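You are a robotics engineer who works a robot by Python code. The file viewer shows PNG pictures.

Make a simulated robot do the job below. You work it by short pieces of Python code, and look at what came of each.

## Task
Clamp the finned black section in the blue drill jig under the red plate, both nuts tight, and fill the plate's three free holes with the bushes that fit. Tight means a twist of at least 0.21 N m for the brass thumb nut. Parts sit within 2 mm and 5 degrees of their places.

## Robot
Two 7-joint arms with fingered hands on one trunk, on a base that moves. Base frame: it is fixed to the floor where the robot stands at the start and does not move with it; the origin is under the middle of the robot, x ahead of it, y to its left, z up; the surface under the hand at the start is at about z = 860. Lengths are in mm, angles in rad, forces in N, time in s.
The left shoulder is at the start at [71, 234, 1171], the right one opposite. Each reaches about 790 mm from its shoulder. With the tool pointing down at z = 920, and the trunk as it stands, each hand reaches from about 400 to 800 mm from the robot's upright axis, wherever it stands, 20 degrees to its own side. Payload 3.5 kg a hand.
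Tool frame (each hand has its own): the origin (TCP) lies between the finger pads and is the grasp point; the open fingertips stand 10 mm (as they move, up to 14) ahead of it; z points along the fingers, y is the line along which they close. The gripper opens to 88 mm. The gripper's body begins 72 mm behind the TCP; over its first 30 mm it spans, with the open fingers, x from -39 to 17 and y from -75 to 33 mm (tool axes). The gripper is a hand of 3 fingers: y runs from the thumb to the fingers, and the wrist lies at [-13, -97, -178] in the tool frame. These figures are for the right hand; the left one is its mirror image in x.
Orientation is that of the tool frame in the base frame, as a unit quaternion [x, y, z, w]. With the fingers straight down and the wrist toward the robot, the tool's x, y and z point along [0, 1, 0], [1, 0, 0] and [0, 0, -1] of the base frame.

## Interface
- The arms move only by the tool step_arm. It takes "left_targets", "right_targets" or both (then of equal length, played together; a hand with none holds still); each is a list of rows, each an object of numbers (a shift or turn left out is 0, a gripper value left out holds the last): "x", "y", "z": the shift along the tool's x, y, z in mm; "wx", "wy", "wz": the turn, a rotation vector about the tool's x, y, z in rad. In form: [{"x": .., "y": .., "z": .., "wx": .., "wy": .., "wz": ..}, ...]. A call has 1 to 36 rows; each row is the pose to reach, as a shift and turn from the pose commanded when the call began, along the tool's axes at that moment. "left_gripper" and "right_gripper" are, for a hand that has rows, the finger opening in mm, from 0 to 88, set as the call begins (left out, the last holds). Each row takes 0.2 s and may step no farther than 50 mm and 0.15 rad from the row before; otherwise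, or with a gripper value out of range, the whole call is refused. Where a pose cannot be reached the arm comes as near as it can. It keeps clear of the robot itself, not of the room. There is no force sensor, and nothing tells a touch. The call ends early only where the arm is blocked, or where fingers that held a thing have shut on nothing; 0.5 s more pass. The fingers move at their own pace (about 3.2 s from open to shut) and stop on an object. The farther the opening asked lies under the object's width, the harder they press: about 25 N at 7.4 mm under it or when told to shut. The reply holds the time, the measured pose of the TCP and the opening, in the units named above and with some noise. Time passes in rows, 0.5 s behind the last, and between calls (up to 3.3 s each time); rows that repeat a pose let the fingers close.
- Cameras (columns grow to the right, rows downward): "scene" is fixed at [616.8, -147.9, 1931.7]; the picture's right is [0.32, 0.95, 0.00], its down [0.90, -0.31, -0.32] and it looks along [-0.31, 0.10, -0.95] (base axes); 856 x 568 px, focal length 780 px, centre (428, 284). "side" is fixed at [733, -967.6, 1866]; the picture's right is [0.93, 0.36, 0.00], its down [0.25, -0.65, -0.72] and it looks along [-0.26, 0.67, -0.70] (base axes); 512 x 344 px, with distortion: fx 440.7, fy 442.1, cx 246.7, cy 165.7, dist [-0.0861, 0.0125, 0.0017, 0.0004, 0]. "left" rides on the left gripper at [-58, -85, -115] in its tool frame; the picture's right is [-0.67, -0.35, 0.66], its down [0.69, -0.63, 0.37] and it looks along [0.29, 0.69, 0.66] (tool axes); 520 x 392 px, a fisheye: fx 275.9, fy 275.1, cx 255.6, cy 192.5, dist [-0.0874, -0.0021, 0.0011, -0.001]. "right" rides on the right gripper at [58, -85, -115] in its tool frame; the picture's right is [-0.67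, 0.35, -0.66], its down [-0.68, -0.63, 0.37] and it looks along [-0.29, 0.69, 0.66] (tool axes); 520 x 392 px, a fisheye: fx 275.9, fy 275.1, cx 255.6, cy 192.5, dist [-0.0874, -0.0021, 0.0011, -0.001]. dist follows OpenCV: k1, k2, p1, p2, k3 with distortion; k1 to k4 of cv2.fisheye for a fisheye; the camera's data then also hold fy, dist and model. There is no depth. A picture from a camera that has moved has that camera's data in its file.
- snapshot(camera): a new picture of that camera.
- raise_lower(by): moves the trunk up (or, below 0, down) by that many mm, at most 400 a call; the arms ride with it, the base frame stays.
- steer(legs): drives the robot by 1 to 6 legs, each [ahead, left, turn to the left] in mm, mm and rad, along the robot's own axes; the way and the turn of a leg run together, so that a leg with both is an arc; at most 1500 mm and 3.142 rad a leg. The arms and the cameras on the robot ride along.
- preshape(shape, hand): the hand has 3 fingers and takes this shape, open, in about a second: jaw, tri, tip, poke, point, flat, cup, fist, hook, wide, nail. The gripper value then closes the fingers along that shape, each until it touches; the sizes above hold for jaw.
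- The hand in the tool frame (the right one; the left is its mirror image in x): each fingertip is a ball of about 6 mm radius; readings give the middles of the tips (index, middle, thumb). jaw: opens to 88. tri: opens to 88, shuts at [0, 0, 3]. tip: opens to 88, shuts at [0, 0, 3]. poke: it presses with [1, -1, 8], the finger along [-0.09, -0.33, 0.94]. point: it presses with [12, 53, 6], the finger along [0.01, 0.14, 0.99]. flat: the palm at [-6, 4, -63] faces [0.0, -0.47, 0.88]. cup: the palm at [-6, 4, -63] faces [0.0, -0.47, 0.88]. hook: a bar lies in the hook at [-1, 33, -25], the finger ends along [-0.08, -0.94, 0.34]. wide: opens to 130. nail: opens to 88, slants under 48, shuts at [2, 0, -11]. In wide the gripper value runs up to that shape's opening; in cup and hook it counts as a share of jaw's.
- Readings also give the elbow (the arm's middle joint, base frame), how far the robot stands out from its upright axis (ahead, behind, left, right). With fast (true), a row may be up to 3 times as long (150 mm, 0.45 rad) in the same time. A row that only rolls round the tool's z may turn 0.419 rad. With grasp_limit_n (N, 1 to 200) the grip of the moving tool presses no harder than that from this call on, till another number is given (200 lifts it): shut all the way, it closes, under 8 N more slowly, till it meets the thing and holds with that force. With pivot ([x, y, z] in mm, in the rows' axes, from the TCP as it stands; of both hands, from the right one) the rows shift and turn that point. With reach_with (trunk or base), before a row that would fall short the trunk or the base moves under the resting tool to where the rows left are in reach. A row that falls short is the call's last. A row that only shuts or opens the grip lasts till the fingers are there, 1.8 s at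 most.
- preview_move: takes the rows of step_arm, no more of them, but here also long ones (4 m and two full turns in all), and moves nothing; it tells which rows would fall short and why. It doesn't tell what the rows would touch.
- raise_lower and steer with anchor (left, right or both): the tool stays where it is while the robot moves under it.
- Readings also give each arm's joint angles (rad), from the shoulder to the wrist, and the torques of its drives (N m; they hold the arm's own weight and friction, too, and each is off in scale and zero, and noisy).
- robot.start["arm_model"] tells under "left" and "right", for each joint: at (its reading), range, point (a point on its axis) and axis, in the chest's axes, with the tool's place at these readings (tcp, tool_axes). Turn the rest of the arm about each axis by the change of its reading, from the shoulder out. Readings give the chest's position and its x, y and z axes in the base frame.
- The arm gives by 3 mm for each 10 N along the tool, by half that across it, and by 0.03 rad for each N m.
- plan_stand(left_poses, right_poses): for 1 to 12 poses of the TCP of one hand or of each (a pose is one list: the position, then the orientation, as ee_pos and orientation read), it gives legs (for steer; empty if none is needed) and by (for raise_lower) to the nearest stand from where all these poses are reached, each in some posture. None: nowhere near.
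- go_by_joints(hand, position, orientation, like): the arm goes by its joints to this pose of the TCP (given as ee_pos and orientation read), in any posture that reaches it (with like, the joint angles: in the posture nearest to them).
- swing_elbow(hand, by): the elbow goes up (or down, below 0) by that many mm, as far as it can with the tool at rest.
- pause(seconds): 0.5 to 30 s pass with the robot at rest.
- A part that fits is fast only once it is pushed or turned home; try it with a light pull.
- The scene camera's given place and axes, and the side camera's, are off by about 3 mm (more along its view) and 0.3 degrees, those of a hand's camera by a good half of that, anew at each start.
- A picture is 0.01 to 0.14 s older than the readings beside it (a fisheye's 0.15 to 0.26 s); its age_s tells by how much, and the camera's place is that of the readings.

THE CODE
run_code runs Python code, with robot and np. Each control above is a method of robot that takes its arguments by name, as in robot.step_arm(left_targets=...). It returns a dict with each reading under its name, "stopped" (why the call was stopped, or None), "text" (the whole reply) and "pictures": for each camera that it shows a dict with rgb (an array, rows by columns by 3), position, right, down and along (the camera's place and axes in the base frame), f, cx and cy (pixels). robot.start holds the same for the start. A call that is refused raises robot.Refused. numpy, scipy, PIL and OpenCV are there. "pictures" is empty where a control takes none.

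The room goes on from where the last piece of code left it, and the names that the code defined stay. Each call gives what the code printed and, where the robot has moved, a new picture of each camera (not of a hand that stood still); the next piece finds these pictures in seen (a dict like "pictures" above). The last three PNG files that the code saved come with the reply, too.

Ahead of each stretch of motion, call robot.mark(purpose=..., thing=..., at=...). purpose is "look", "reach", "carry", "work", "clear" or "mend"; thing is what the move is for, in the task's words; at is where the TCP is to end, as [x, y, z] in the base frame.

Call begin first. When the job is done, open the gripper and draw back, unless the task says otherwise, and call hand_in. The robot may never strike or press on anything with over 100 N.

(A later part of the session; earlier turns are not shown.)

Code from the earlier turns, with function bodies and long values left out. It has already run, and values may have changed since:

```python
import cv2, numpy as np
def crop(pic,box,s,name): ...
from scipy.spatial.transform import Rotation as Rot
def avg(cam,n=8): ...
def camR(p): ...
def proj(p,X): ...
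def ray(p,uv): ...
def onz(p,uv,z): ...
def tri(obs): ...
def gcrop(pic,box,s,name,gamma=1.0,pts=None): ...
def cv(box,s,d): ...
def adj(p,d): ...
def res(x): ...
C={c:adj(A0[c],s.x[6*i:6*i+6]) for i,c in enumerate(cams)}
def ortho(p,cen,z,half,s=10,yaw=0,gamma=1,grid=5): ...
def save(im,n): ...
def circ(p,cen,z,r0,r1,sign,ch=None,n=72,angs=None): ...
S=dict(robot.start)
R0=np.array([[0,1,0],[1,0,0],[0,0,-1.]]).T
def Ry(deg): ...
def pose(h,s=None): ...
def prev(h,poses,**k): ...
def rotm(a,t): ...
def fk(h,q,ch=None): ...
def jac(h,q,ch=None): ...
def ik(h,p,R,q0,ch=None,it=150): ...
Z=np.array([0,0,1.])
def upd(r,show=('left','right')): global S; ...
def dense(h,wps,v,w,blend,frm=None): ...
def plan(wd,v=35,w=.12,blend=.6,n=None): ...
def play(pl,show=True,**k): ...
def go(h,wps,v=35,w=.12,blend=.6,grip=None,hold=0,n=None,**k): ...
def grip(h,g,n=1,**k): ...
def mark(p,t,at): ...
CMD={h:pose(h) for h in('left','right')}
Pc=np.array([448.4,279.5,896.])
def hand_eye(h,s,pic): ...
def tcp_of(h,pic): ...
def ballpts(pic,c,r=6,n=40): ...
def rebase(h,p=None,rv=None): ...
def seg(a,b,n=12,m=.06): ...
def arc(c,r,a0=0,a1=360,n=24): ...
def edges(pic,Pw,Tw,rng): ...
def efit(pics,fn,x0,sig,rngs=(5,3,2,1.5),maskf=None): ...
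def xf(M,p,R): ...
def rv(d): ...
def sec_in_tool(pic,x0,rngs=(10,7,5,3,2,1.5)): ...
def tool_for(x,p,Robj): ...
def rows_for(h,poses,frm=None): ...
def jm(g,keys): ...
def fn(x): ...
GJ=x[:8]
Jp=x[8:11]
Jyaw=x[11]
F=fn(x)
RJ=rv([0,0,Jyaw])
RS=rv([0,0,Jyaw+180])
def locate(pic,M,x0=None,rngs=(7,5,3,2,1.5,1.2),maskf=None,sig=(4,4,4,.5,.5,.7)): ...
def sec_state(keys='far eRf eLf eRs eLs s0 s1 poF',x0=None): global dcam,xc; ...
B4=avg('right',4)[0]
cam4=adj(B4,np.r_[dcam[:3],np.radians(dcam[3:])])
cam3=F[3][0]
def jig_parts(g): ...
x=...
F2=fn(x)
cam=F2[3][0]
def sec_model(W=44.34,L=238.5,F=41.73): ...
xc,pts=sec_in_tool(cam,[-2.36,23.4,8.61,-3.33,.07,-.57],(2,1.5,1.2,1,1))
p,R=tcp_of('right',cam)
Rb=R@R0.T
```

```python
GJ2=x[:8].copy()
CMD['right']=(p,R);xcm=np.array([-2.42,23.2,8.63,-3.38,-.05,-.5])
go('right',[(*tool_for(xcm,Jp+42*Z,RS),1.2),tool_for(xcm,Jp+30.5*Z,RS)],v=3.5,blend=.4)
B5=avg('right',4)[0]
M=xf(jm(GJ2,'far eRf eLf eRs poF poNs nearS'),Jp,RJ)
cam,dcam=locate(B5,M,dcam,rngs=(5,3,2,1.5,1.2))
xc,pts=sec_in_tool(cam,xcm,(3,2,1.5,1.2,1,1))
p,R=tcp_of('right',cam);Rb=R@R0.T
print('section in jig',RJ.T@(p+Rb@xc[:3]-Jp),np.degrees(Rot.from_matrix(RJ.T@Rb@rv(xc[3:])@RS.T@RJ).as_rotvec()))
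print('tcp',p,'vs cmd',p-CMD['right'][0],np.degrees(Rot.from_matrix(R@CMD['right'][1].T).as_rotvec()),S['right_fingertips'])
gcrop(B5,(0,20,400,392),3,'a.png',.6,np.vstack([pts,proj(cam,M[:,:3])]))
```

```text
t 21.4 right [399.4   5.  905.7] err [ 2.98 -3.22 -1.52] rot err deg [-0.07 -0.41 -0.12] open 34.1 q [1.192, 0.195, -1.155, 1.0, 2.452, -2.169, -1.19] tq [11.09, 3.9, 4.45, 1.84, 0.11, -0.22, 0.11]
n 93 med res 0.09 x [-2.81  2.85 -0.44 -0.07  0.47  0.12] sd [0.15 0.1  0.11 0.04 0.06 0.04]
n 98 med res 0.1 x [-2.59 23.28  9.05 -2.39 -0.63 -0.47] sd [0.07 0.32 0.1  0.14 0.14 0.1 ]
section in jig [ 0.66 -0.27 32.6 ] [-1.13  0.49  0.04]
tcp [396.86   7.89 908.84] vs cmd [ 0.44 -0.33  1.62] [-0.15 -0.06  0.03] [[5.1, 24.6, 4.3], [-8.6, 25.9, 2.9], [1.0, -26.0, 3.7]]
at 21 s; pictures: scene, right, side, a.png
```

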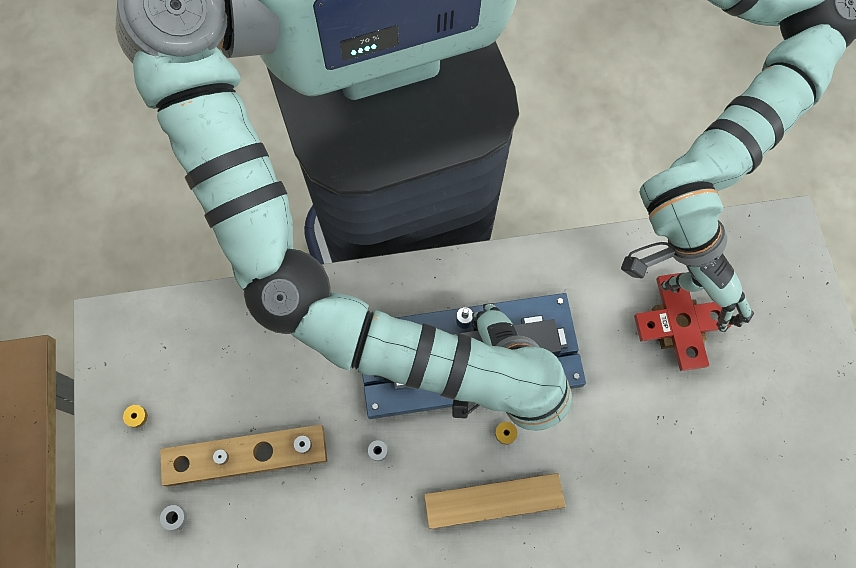

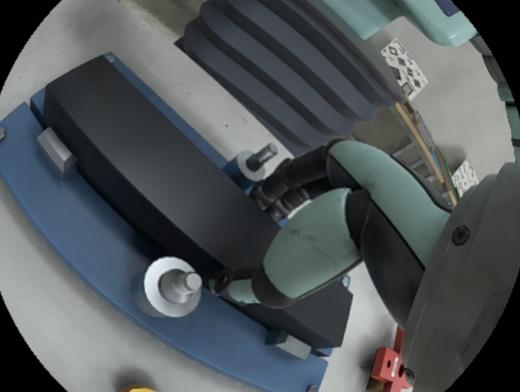

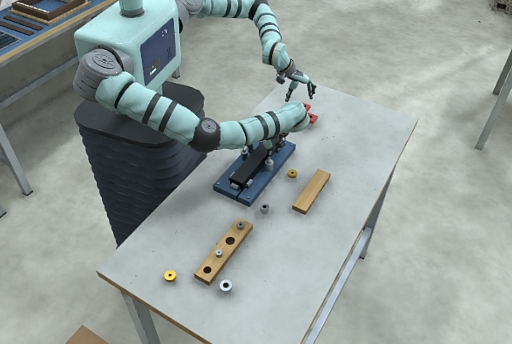

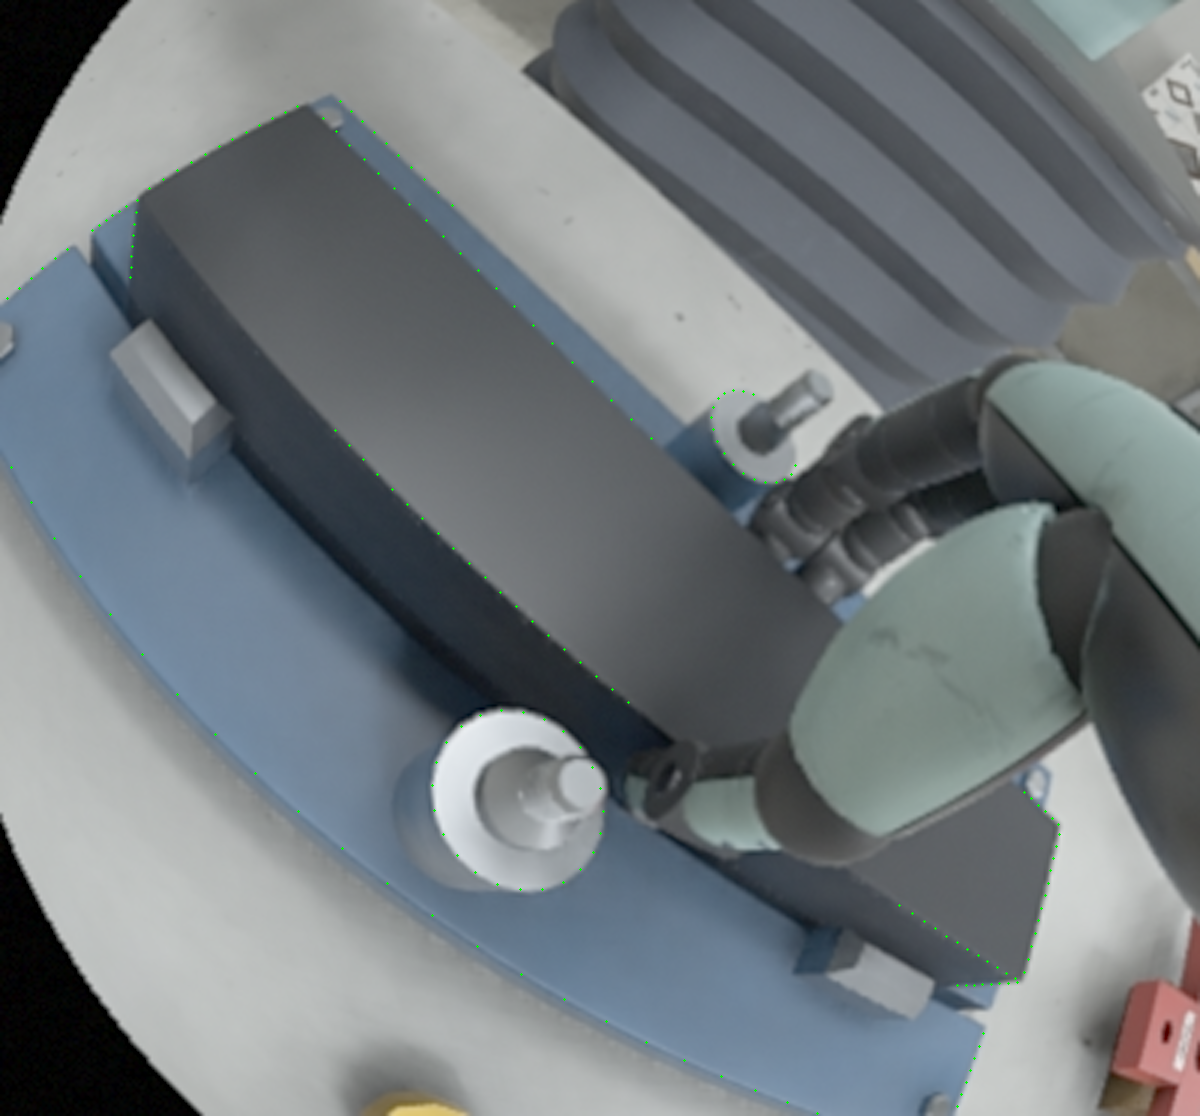

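```python
mark('clear','finned black section',CMD['right'][0]+60*Z)
grip('right',52,1)
def sec_check(x0,rngs=(4,3,2,1.5,1.2,1)):
    global cam,dcam,xc,B5
    B5=avg('right',4)[0]
    M=xf(jm(GJ2,'far eRf eLf eRs poF poNs nearS'),Jp,RJ)
    cam,dcam=locate(B5,M,dcam,rngs=(5,3,2,1.5,1.2))
    p,R=tcp_of('right',cam);Rb=R@R0.T
    if x0 is None: x0=np.r_[Rb.T@(Jp+30.5*Z-p),np.degrees(Rot.from_matrix(Rb.T@RS).as_rotvec())]
    xc,pts=sec_in_tool(cam,x0,rngs)
    print('section in jig',RJ.T@(p+Rb@xc[:3]-Jp),np.degrees(Rot.from_matrix(RJ.T@Rb@rv(xc[3:])@RS.T@RJ).as_rotvec()))
    print('tcp',p,'vs cmd',p-CMD['right'][0],np.degrees(Rot.from_matrix(R@CMD['right'][1].T).as_rotvec()),S['right_fingertips'])
    gcrop(B5,(0,20,400,392),3,'a.png',.6,np.vstack([pts,proj(cam,M[:,:3])]));return p,R
p,R=sec_check(None)
```

```text
t 22.7 right [399.    4.9 905.6] err [ 2.58 -3.32 -1.62] rot err deg [-0.24 -0.56 -0.12] open 53.6 q [1.192, 0.194, -1.157, 0.998, 2.45, -2.169, -1.19] tq [11.01, 2.32, 4.43, 1.79, 0.31, 0.07, 0.04]
[[5.1, 31.8, 3.9], [-8.5, 32.1, 3.2], [-0.1, -33.6, 3.1]]
n 91 med res 0.09 x [-2.46  2.45 -2.29 -0.04  0.46  0.13] sd [0.14 0.1  0.11 0.04 0.06 0.04]
n 95 med res 0.01 x [-4.05 26.08  9.16 -3.95 -0.82 -0.89] sd [0.08 0.35 0.11 0.16 0.15 0.11]
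section in jig [ 2.18 -3.41 30.99] [ 0.4   0.58 -0.32]
tcp [396.82   7.52 906.93] vs cmd [ 0.39 -0.7  -0.29] [-0.19 -0.14  0.09] [[5.1, 31.8, 3.9], [-8.5, 32.1, 3.2], [-0.1, -33.6, 3.1]]
at 23 s; pictures: scene, right, side, a.png
```

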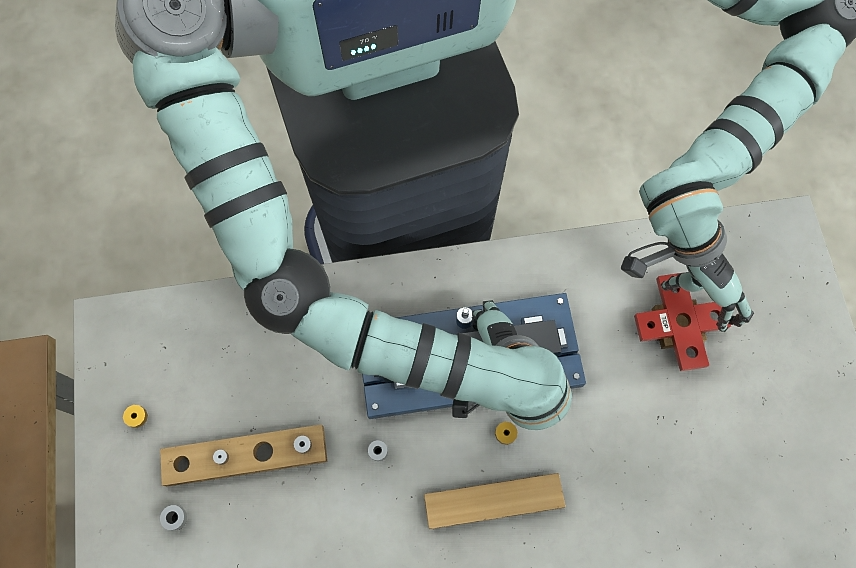

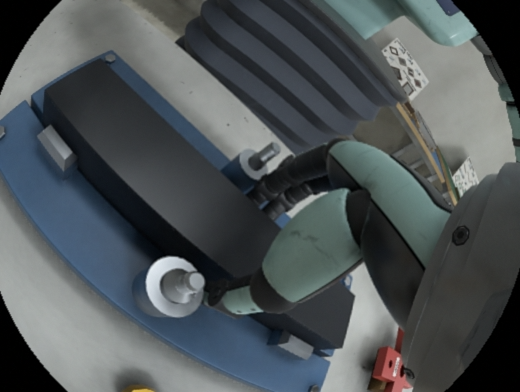

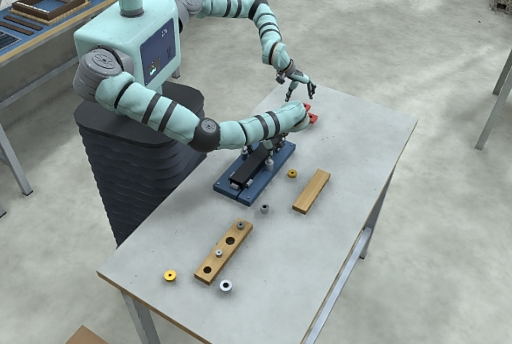

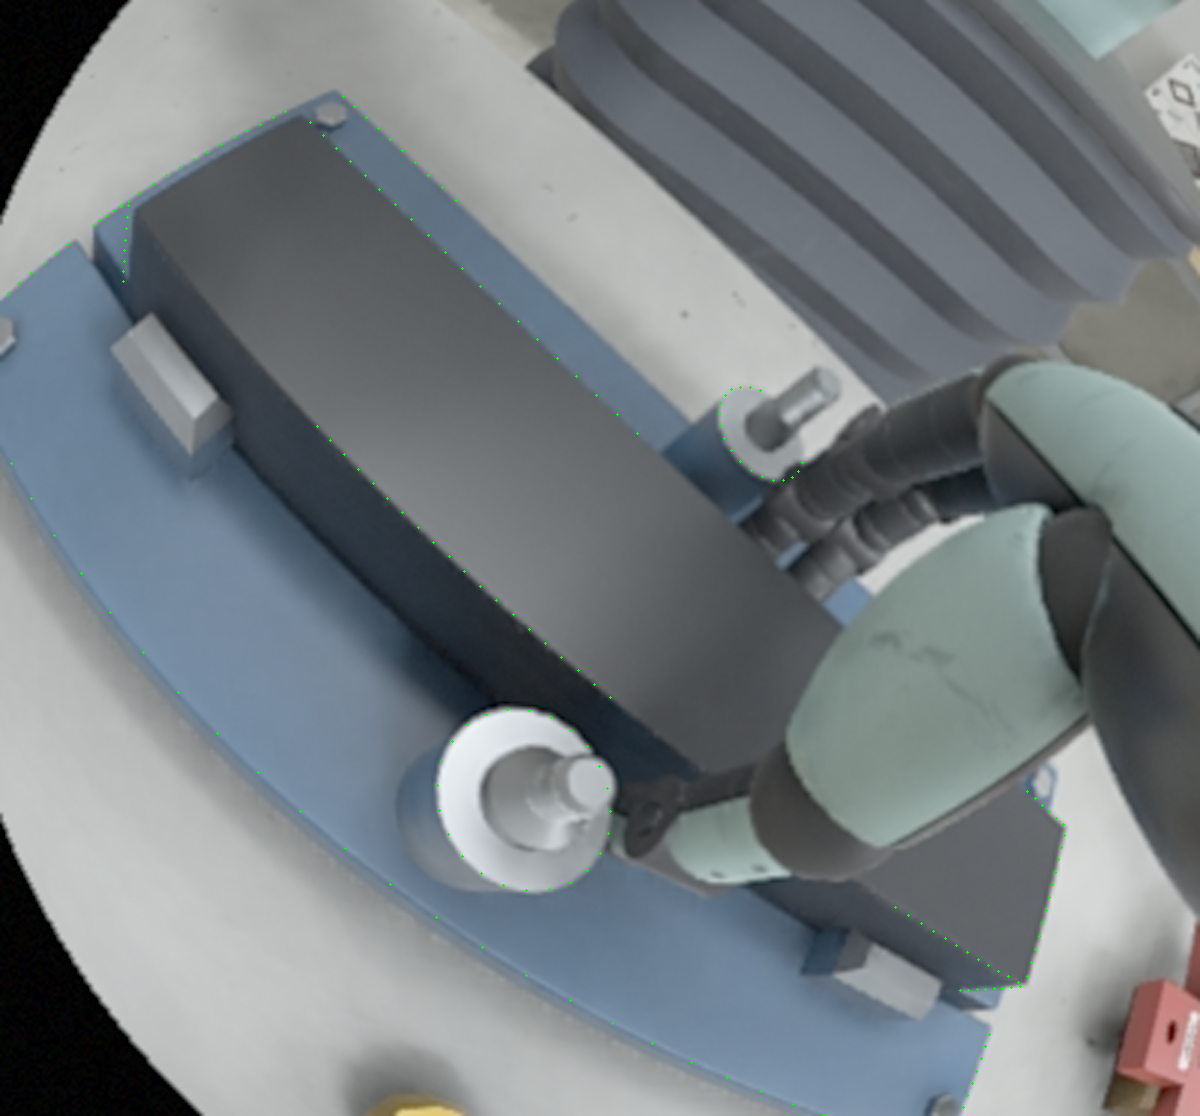

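```python
p,R=sec_check(None,(1.5,1.2,1,1));pR,RR_=p,R
def plate_parts(g):
    # local: x along bush bar (hN at -x), y along ears (small hole at -y); origin top centre
    w,lb,le,db,de,t,rC,rN,rF,rR,rL,we=g
    return dict(hC=arc((0,0,0),rC),hN=arc((-db,0,0),rN,n=16),hF=arc((db,0,0),rF,n=16),hR=arc((0,-de,0),rR,n=16),hL=arc((0,de,0),rL,n=16),
      F=np.vstack([seg((we,w,0),(lb,w,0),8),seg((we,-w,0),(lb,-w,0),8),seg((lb,-w,0),(lb,w,0),8)]),
      N=np.vstack([seg((-55,w,0),(-lb,w,0),4),seg((-we,-w,0),(-lb,-w,0),8),seg((-lb,-w,0),(-lb,w,0),8)]),
      R=np.vstack([seg((we,-w-5,0),(we,-le,0),8),seg((-we,-w-5,0),(-we,-le,0),8),seg((-we,-le,0),(we,-le,0),8)]),
      L=np.vstack([seg((we,w,0),(we,le,0),8),seg((-5,le,0),(we,le,0),6)]),
      bot=np.vstack([seg((we+8,-w,-t),(lb,-w,-t),8),seg((-we-8,-w,-t),(-lb,-w,-t),8),seg((-we,-le,-t),(we,-le,-t),8)]))
def pm(g,keys):
    Pp=plate_parts(g);return np.vstack([Pp[k] for k in keys.split()])
L1=avg('left',6)[0]
gp0=[18.6,67.3,62.3,45.7,45.8,12,10.25,6.25,8.25,5.35,7.8,18.6]
vw=[(C['scene'],'hC hN hF hR hL'),(L1,'hC hF hR hL F N R L bot')]
def fnp(x): return [(adj(pc,np.r_[x[16+6*i:19+6*i],np.radians(x[19+6*i:22+6*i])]),xf(pm(x[:12],k),x[12:15],rv([0,0,x[15]]))) for i,(pc,k) in enumerate(vw)]
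x=efit(None,fnp,np.r_[gp0,Pc,-10.3,np.zeros(6),2,0,0,0,0,0],np.r_[[1,1,1,1,.1,2,1,1,1,1,1,1],3,3,.01,1,[.01]*6,3,3,3,.3,.3,.3],(3,2,1.5,1.2))
GP=x[:12];Pp0=x[12:15];Pyaw=x[15];FP=fnp(x);print(GP,Pp0,Pyaw)
pL,RL=tcp_of('left',FP[1][0]);print(pL,CMD['left'][0],np.degrees(Rot.from_matrix(RL@CMD['left'][1].T).as_rotvec()))
gcrop(L1,(240,160,420,360),6,'b.png',.8,proj(FP[1][0],FP[1][1][:,:3]))
```

```text
n 91 med res 0.1 x [-2.48  2.45 -2.29 -0.04  0.46  0.12] sd [0.14 0.1  0.11 0.04 0.06 0.04]
n 96 med res 0.06 x [-3.39 23.54  8.34 -3.61 -1.23 -0.66] sd [0.07 0.29 0.1  0.13 0.13 0.09]
section in jig [ 1.49 -0.93 30.  ] [ 0.06  1.   -0.11]
tcp [396.82   7.52 906.92] vs cmd [ 0.39 -0.7  -0.3 ] [-0.19 -0.15  0.09] [[5.1, 31.8, 3.9], [-8.5, 32.1, 3.2], [-0.1, -33.6, 3.1]]
n 266 med res 0.09 x [ 18.67  67.5   62.27  45.71  45.72  11.85  10.29   6.18   8.27   5.44   7.82  18.75 448.42 279.54 896.   -10.33   0.     0.     0.     0.    -0.    -0.
   1.43  -0.2    1.76  -0.02  -0.06  -0.03] sd [0.07 0.17 0.15 0.1  0.09 0.24 0.05 0.11 0.06 0.06 0.08 0.07 0.21 0.22 0.01 0.1  0.01 0.01 0.01 0.01 0.01 0.01 0.46 0.55 0.58 0.16 0.11 0.11]
[18.67 67.5  62.27 45.71 45.72 11.85 10.29  6.18  8.27  5.44  7.82 18.75] [448.42 279.54 896.  ] -10.329232681850883
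[447.34 280.48 959.99] [448.4 279.5 956. ] [-0.13 -0.07 -0.07]
at 23 s; pictures: a.png, b.png
```

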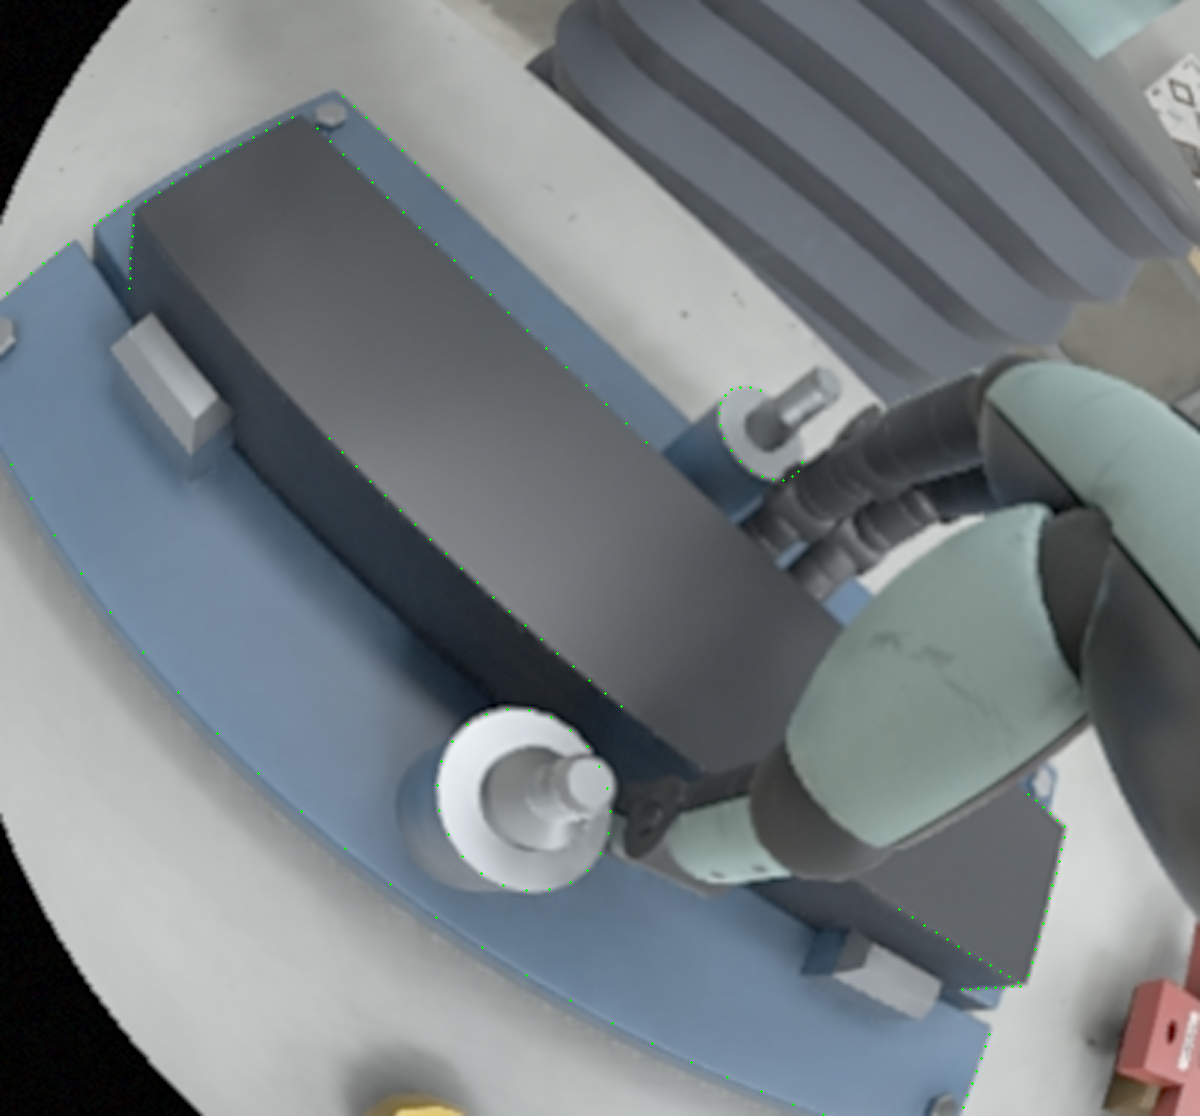

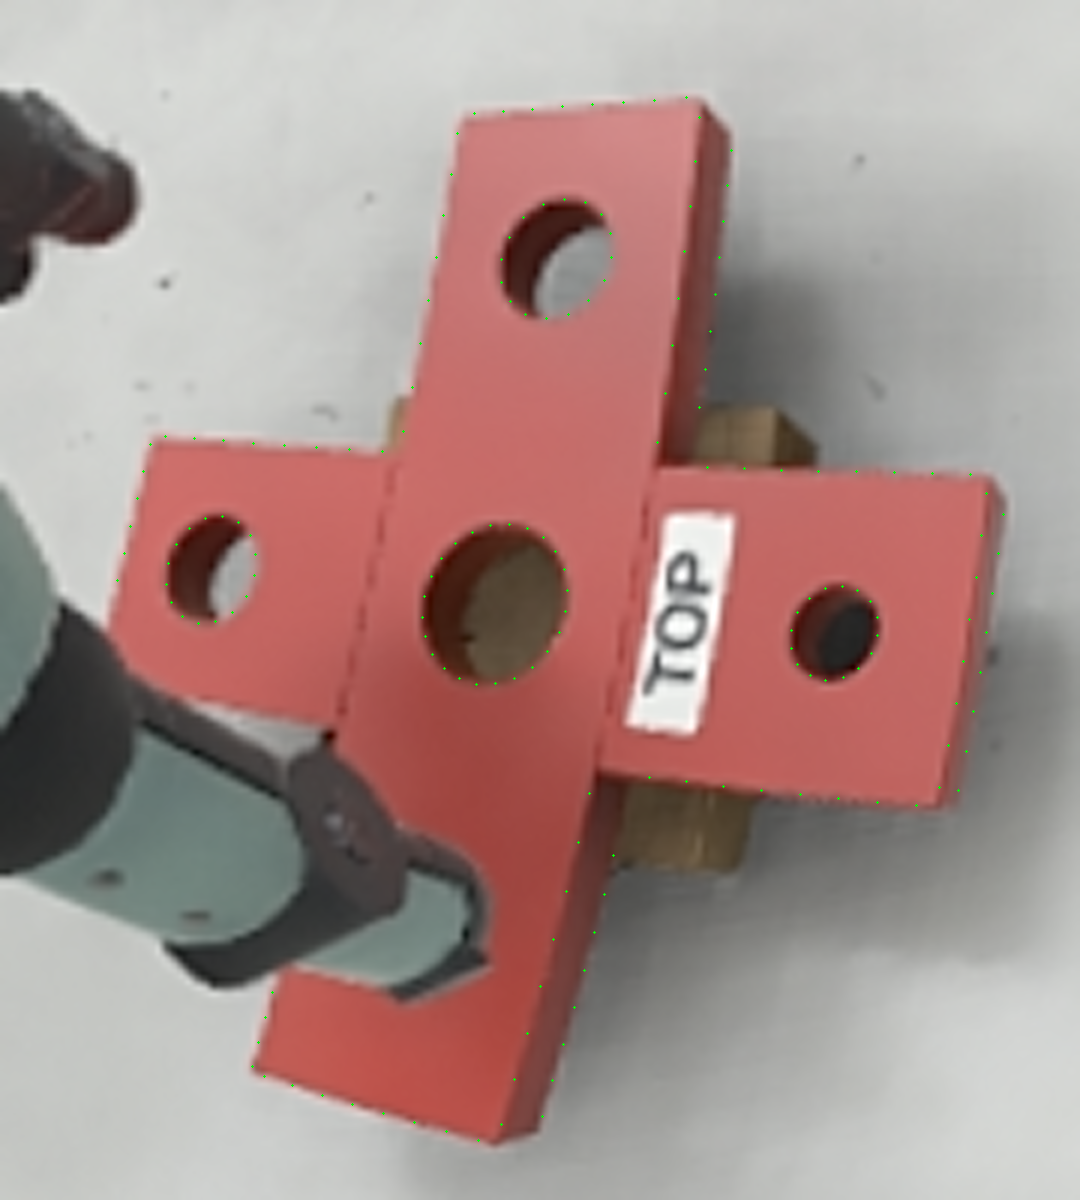

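```python
CMD['left']=(pL-.4*Z,rv([-.1,-.05,-.05])@CMD['left'][1])
N2=np.array([327.9,-470.4,879.]);N1=np.array([511.9,-3.4,879.])
Rg=Ry(33.3);Gp=Pp0-Rg@np.array([1.25,-2.7,0])-2.3*Z
p0,R0c=CMD['right']
mark('clear','finned black section',N2+45*Z)
pl=plan({'right':[(p0+30*Z,R0c,14),(p0+70*Z,R0c),([340,-400,975],Ry(108)),(N2+45*Z,Ry(100),22)]},v=38,blend=.7)
t=prev('right',pl['right'])['text'];print(len(pl['right']),t)
if 'every row' in t:
    n=len(pl['right'])
    pl2=plan({'left':[(Gp+25*Z,Rg),(Gp,Rg,7)]},v=12,blend=.6)['left']
    pl['left']=[CMD['left']]*(n-len(pl2))+pl2
    play(pl,left_gripper=88)
    L2=avg('left',4)[0];RP=rv([0,0,Pyaw]);M=xf(pm(GP,'hC hF hR F R bot'),Pp0,RP)
    camL,dL=locate(L2,M,[1.4,-.2,1.7,0,0,0],(4,3,2,1.5,1.2))
    pL,RL=tcp_of('left',camL);print(pL-CMD['left'][0],np.degrees(Rot.from_matrix(RL@CMD['left'][1].T).as_rotvec()),S['left_fingertips'])
    gcrop(L2,(200,110,460,380),4,'a.png',.8,np.vstack([proj(camL,M[:,:3])]+[ballpts(camL,pL+RL@np.array(t)) for t in S['left_fingertips']]))
    sc=avg('scene',6)[0];camS=F2[0][0]
    save(ortho({**camS,'f32':sc['f32']},Jp,Jp[2]+30,(75,160),s=5,yaw=np.radians(Jyaw),grid=10,gamma=.8),'b.png')
```

```text
22 every row is in reach
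right fingertips at the last pose, as now bent (base frame): [[318.0, -442.0, 917.0], [331.0, -439.0, 918.0], [334.0, -506.0, 918.0]]
t 28.6 right [ 327.7 -472.   919.6] err [-0.2 -1.6 -4.4] rot err deg [ 0.29 -0.67 -0.13] open 52.2 q [0.307, 1.475, -0.642, 1.428, 2.674, -1.607, -1.485] tq [4.71, 15.98, 5.35, 0.27, 0.35, 0.04, 0.03]
t 28.6 left [450.7 281.3 892.4] err [-0.66  1.32 -1.3 ] rot err deg [ 0.26 -0.01  0.14] open 82.7 q [0.7, 1.033, -1.045, 1.977, 0.972, -1.773, 2.262] tq [9.26, 5.99, 5.12, 2.78, -0.29, -0.14, -0.02]
n 127 med res 0.1 x [-0.37 -1.66  1.3  -0.13 -0.22 -0.13] sd [0.24 0.25 0.34 0.14 0.1  0.06]
[ 0.02 -1.25  0.86] [ 0.04 -0.28 -0.05] [[-5.1, 47.9, 3.7], [9.2, 50.5, 2.5], [-0.4, -49.7, 1.1]]
at 29 s; pictures: scene, right, left, side, a.png, b.png
```

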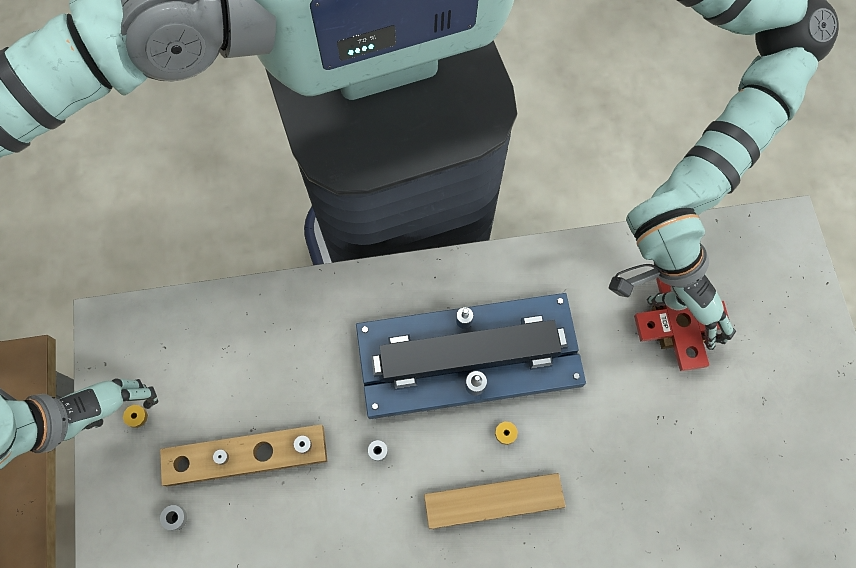

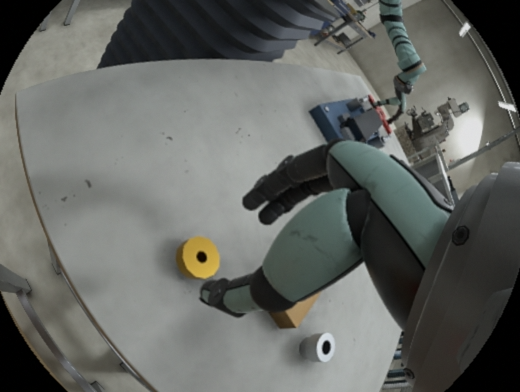

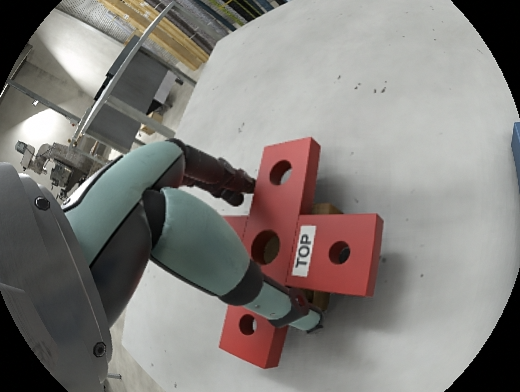

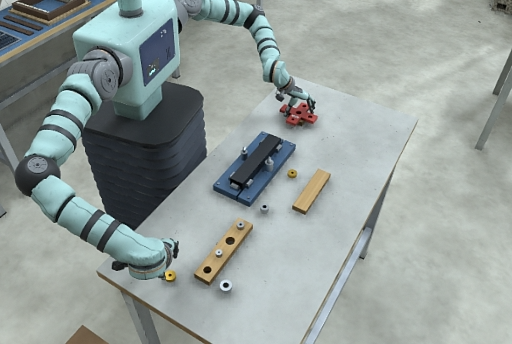

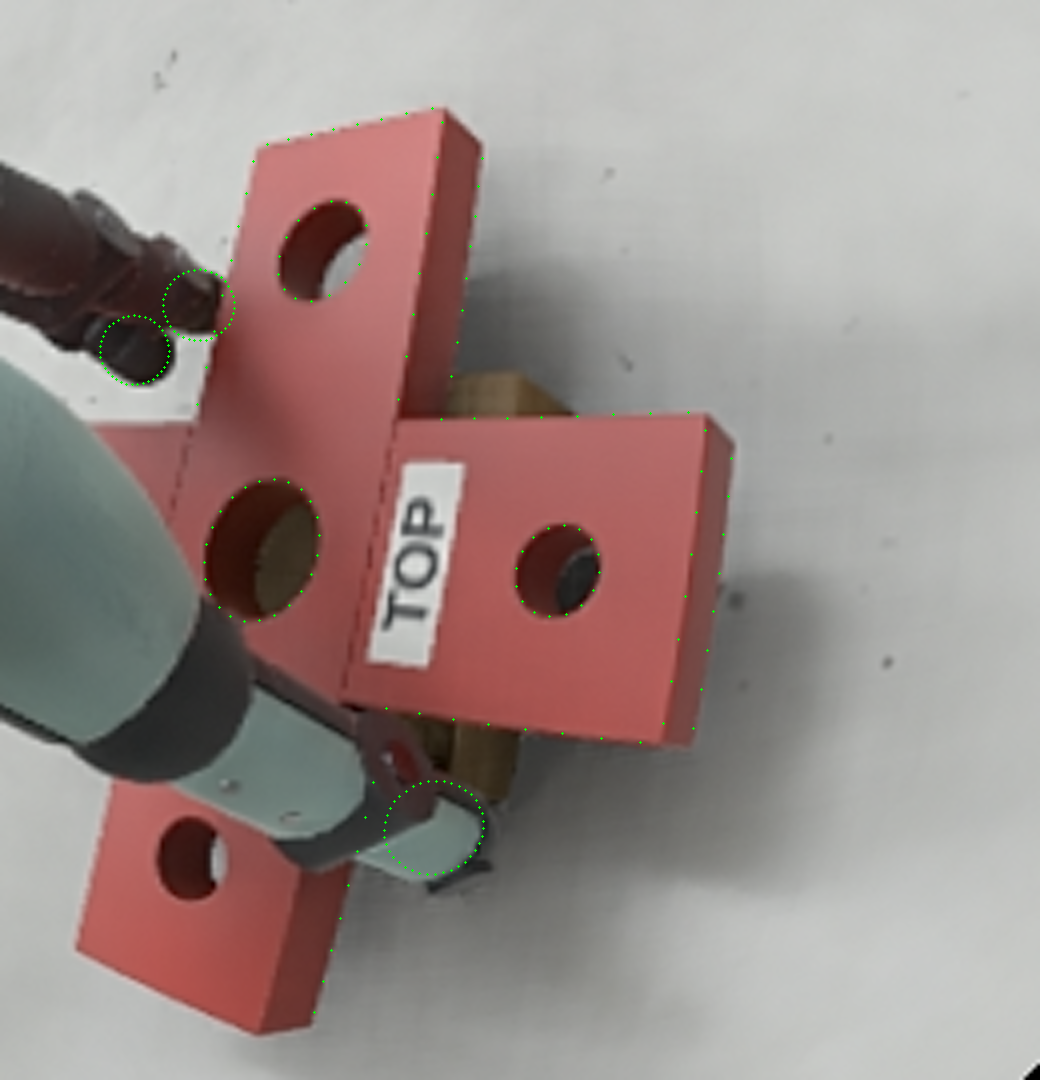

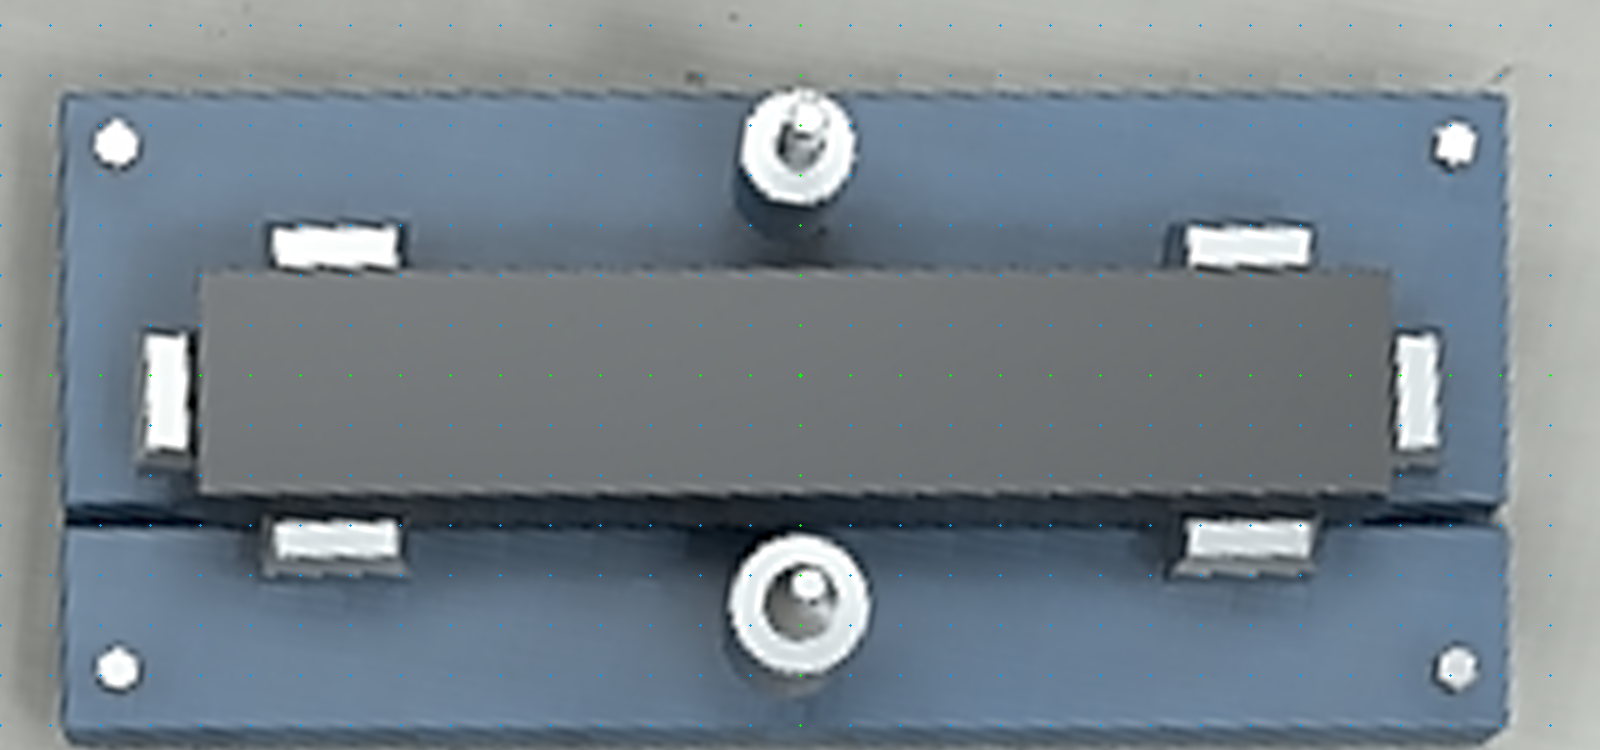

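```python
CMD['left']=(pL,CMD['left'][1])
mark('reach','red plate',Gp)
play({'left':[(Gp-.3*Z,Rg)]*8},left_gripper=0);print(S['left_fingertips'])
def plate_in_tool(pic,x0,rngs=(5,3,2,1.5,1.2),keys='hC hF hR hN F R bot'):
    p,R=tcp_of('left',pic);Rb=R@R0.T
    f=lambda x:[(pic,xf(pm(GP,keys),p+Rb@x[:3],Rb@rv(x[3:6])))]
    x=efit(None,f,x0,[10]*6,rngs);return x,proj(pic,f(x)[0][1][:,:3])
L3=avg('left',3)[0]
xp,pts=plate_in_tool(L3,[-2.7,1.25,2.6,0,0,-43.6])
p,R=tcp_of('left',L3)
gcrop(L3,(200,110,460,380),4,'a.png',.8,np.vstack([pts]+[ballpts(L3,p+R@np.array(t)) for t in S['left_fingertips']]))
```

```text
t 30.5 left [451.3 280.4 891.6] err [-0.06  0.42 -1.8 ] rot err deg [0.21 0.15 0.14] open 55.0 q [0.698, 1.035, -1.045, 1.974, 0.969, -1.766, 2.258] tq [10.15, 6.07, 5.26, 2.23, -0.4, -0.13, -0.01]
[[-3.7, 37.8, 5.3], [7.9, 37.9, 3.2], [-0.6, -31.2, 2.6]]
n 144 med res 0.1 x [ -0.46  -0.72   2.69   0.04   0.24 -43.21] sd [0.08 0.04 0.1  0.13 0.09 0.06]
at 31 s; pictures: scene, left, side, a.png
```

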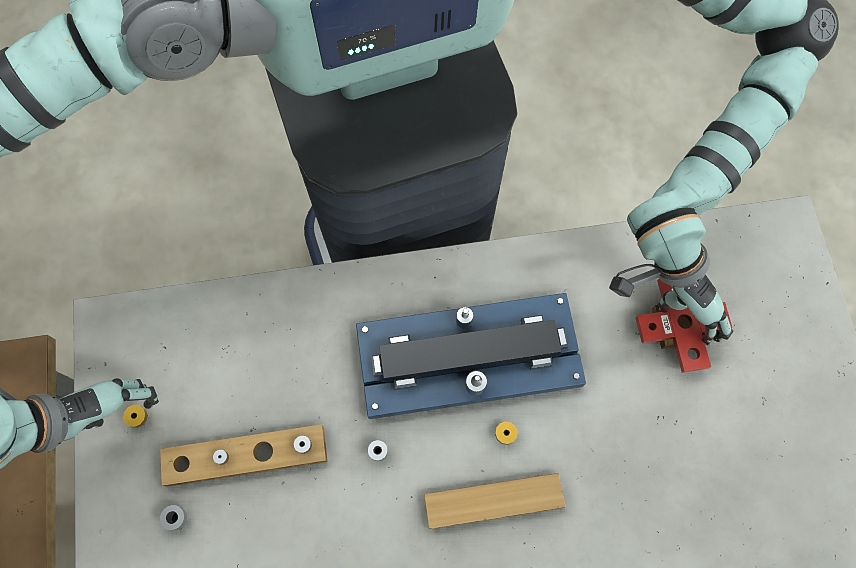

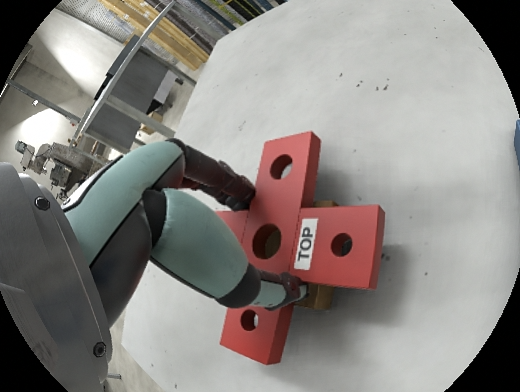

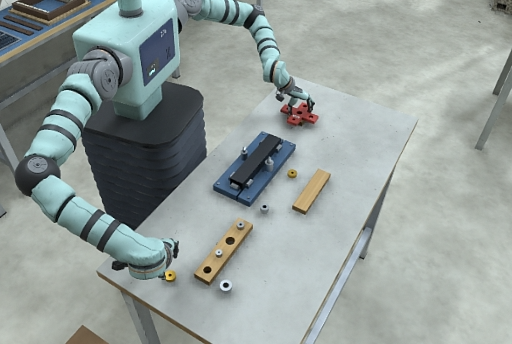

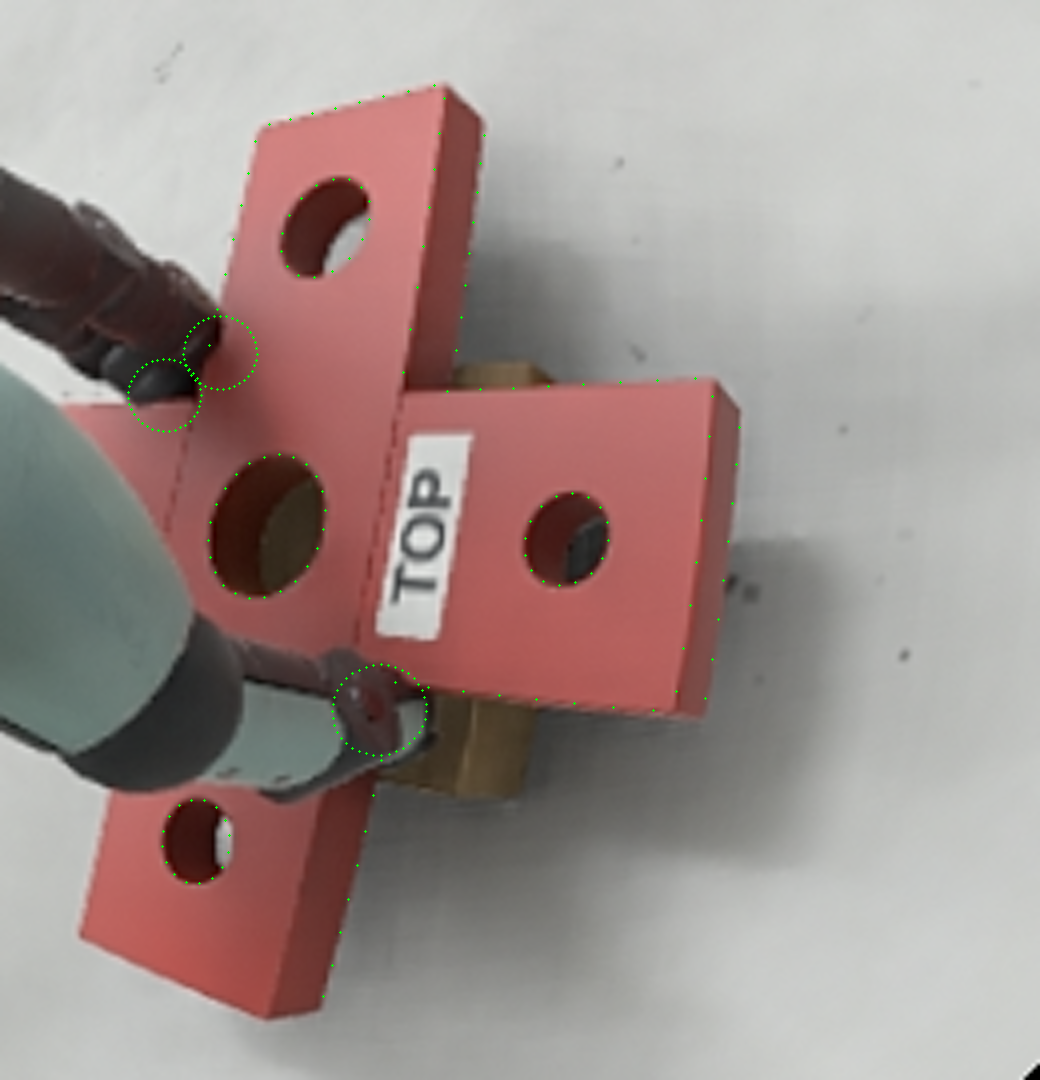

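```python
Pj=Jp+(30+11.85)*Z;RPj=rv([0,0,Jyaw-90])
mark('carry','red plate',Pj-2.7*Z)
go('left',[(Gp+10*Z,Rg,8),(Gp+40*Z,Rg)],v=20,blend=.5);print(S['left_fingertips'])
L3=avg('left',3)[0]
xp,pts=plate_in_tool(L3,xp,(7,5,3,2,1.5,1.2))
gcrop(L3,(200,110,460,380),3,'a.png',.8,pts)
```

```text
t 32.1 left [451.5 281.5 931.5] err [ 0.14  1.52 -2.2 ] rot err deg [ 0.26 -0.01  0.14] open 54.6 q [0.742, 1.084, -0.993, 2.053, 1.098, -1.864, 2.281] tq [11.01, 6.45, 6.02, 2.39, -0.52, -0.24, 0.0]
[[-4.3, 39.4, 4.8], [7.9, 37.9, 3.2], [-0.6, -31.2, 2.6]]
n 143 med res 0.18 x [ -0.66  -0.95   2.61   1.31   0.41 -43.42] sd [0.09 0.05 0.11 0.17 0.1  0.06]
at 32 s; pictures: scene, left, side, a.png
```

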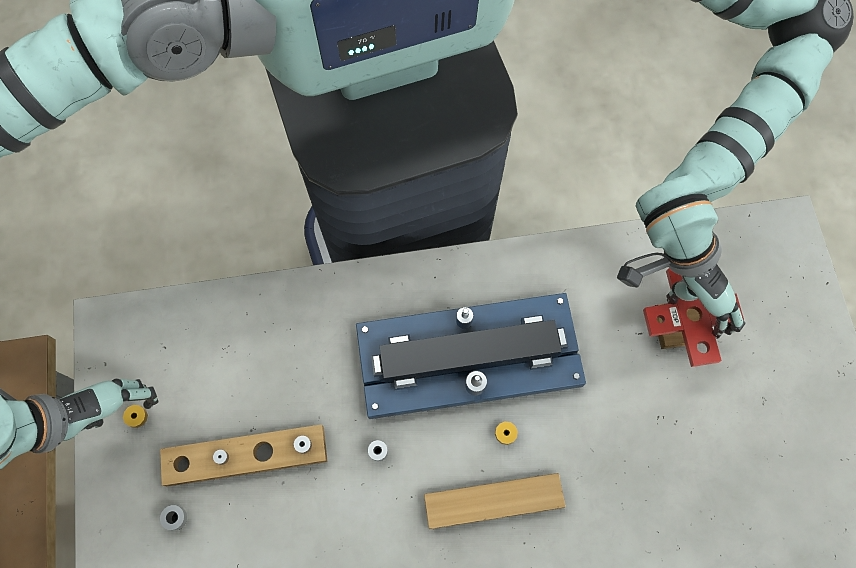

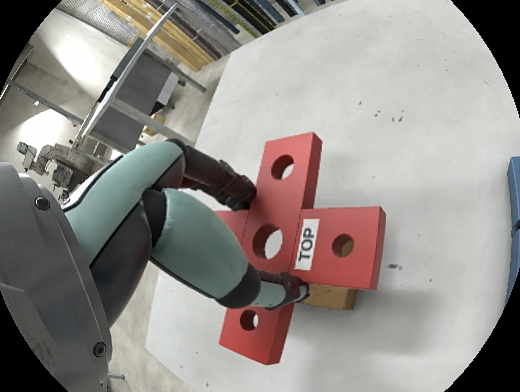

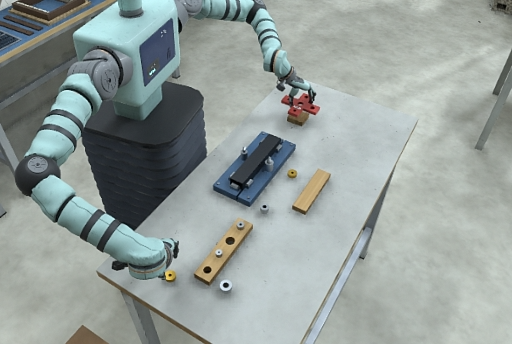

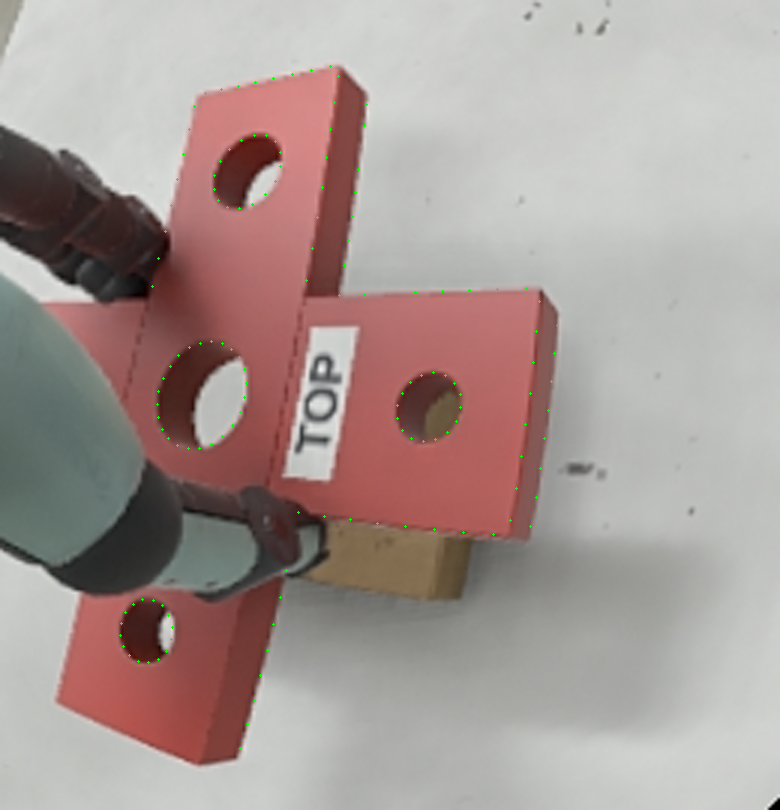

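```python
pe,Re=tool_for(xp,Pj+42*Z,RPj)
pl=plan({'left':[([445,250,972],Ry(25)),(pe+[0,20,6],rv([0,0,6])@Re),(pe,Re,15)]},v=28,w=.125,blend=.9)
t=prev('left',pl['left'])['text'];print(len(pl['left']),t)
if 'every row' in t:
    play(pl)
    L4=avg('left',4)[0];SC=avg('scene',6)[0];SD=avg('side',6)[0]
    xp,pts=plate_in_tool(L4,xp,(3,2,1.5,1.2))
    M=xf(jm(GJ,'far near nearL eRf eLf eRn eLn poF poN'),Jp,RJ)
    gcrop(L4,(150,30,520,392),3,'a.png',.8,np.vstack([pts,proj(L4,M[:,:3])]))
    gcrop(SC,(400,280,560,420),7,'b.png')
```

```text
19 every row is in reach
left fingertips at the last pose, as now bent (base frame): [[414.0, -49.0, 959.0], [424.0, -41.0, 961.0], [379.0, 12.0, 961.0]]
t 36.1 left [395.8 -13.4 963.1] err [-0.26  1.18 -4.82] rot err deg [ 0.21 -0.11  0.09] open 54.9 q [1.03, 0.665, -1.155, 1.983, 1.211, -1.234, 0.867] tq [12.19, 2.7, 6.42, 3.07, -0.17, 0.48, 0.0]
n 142 med res 0.1 x [ -1.11  -0.69   2.95   1.55   0.82 -44.06] sd [0.08 0.04 0.1  0.15 0.08 0.06]
at 36 s; pictures: scene, left, side, a.png, b.png
```

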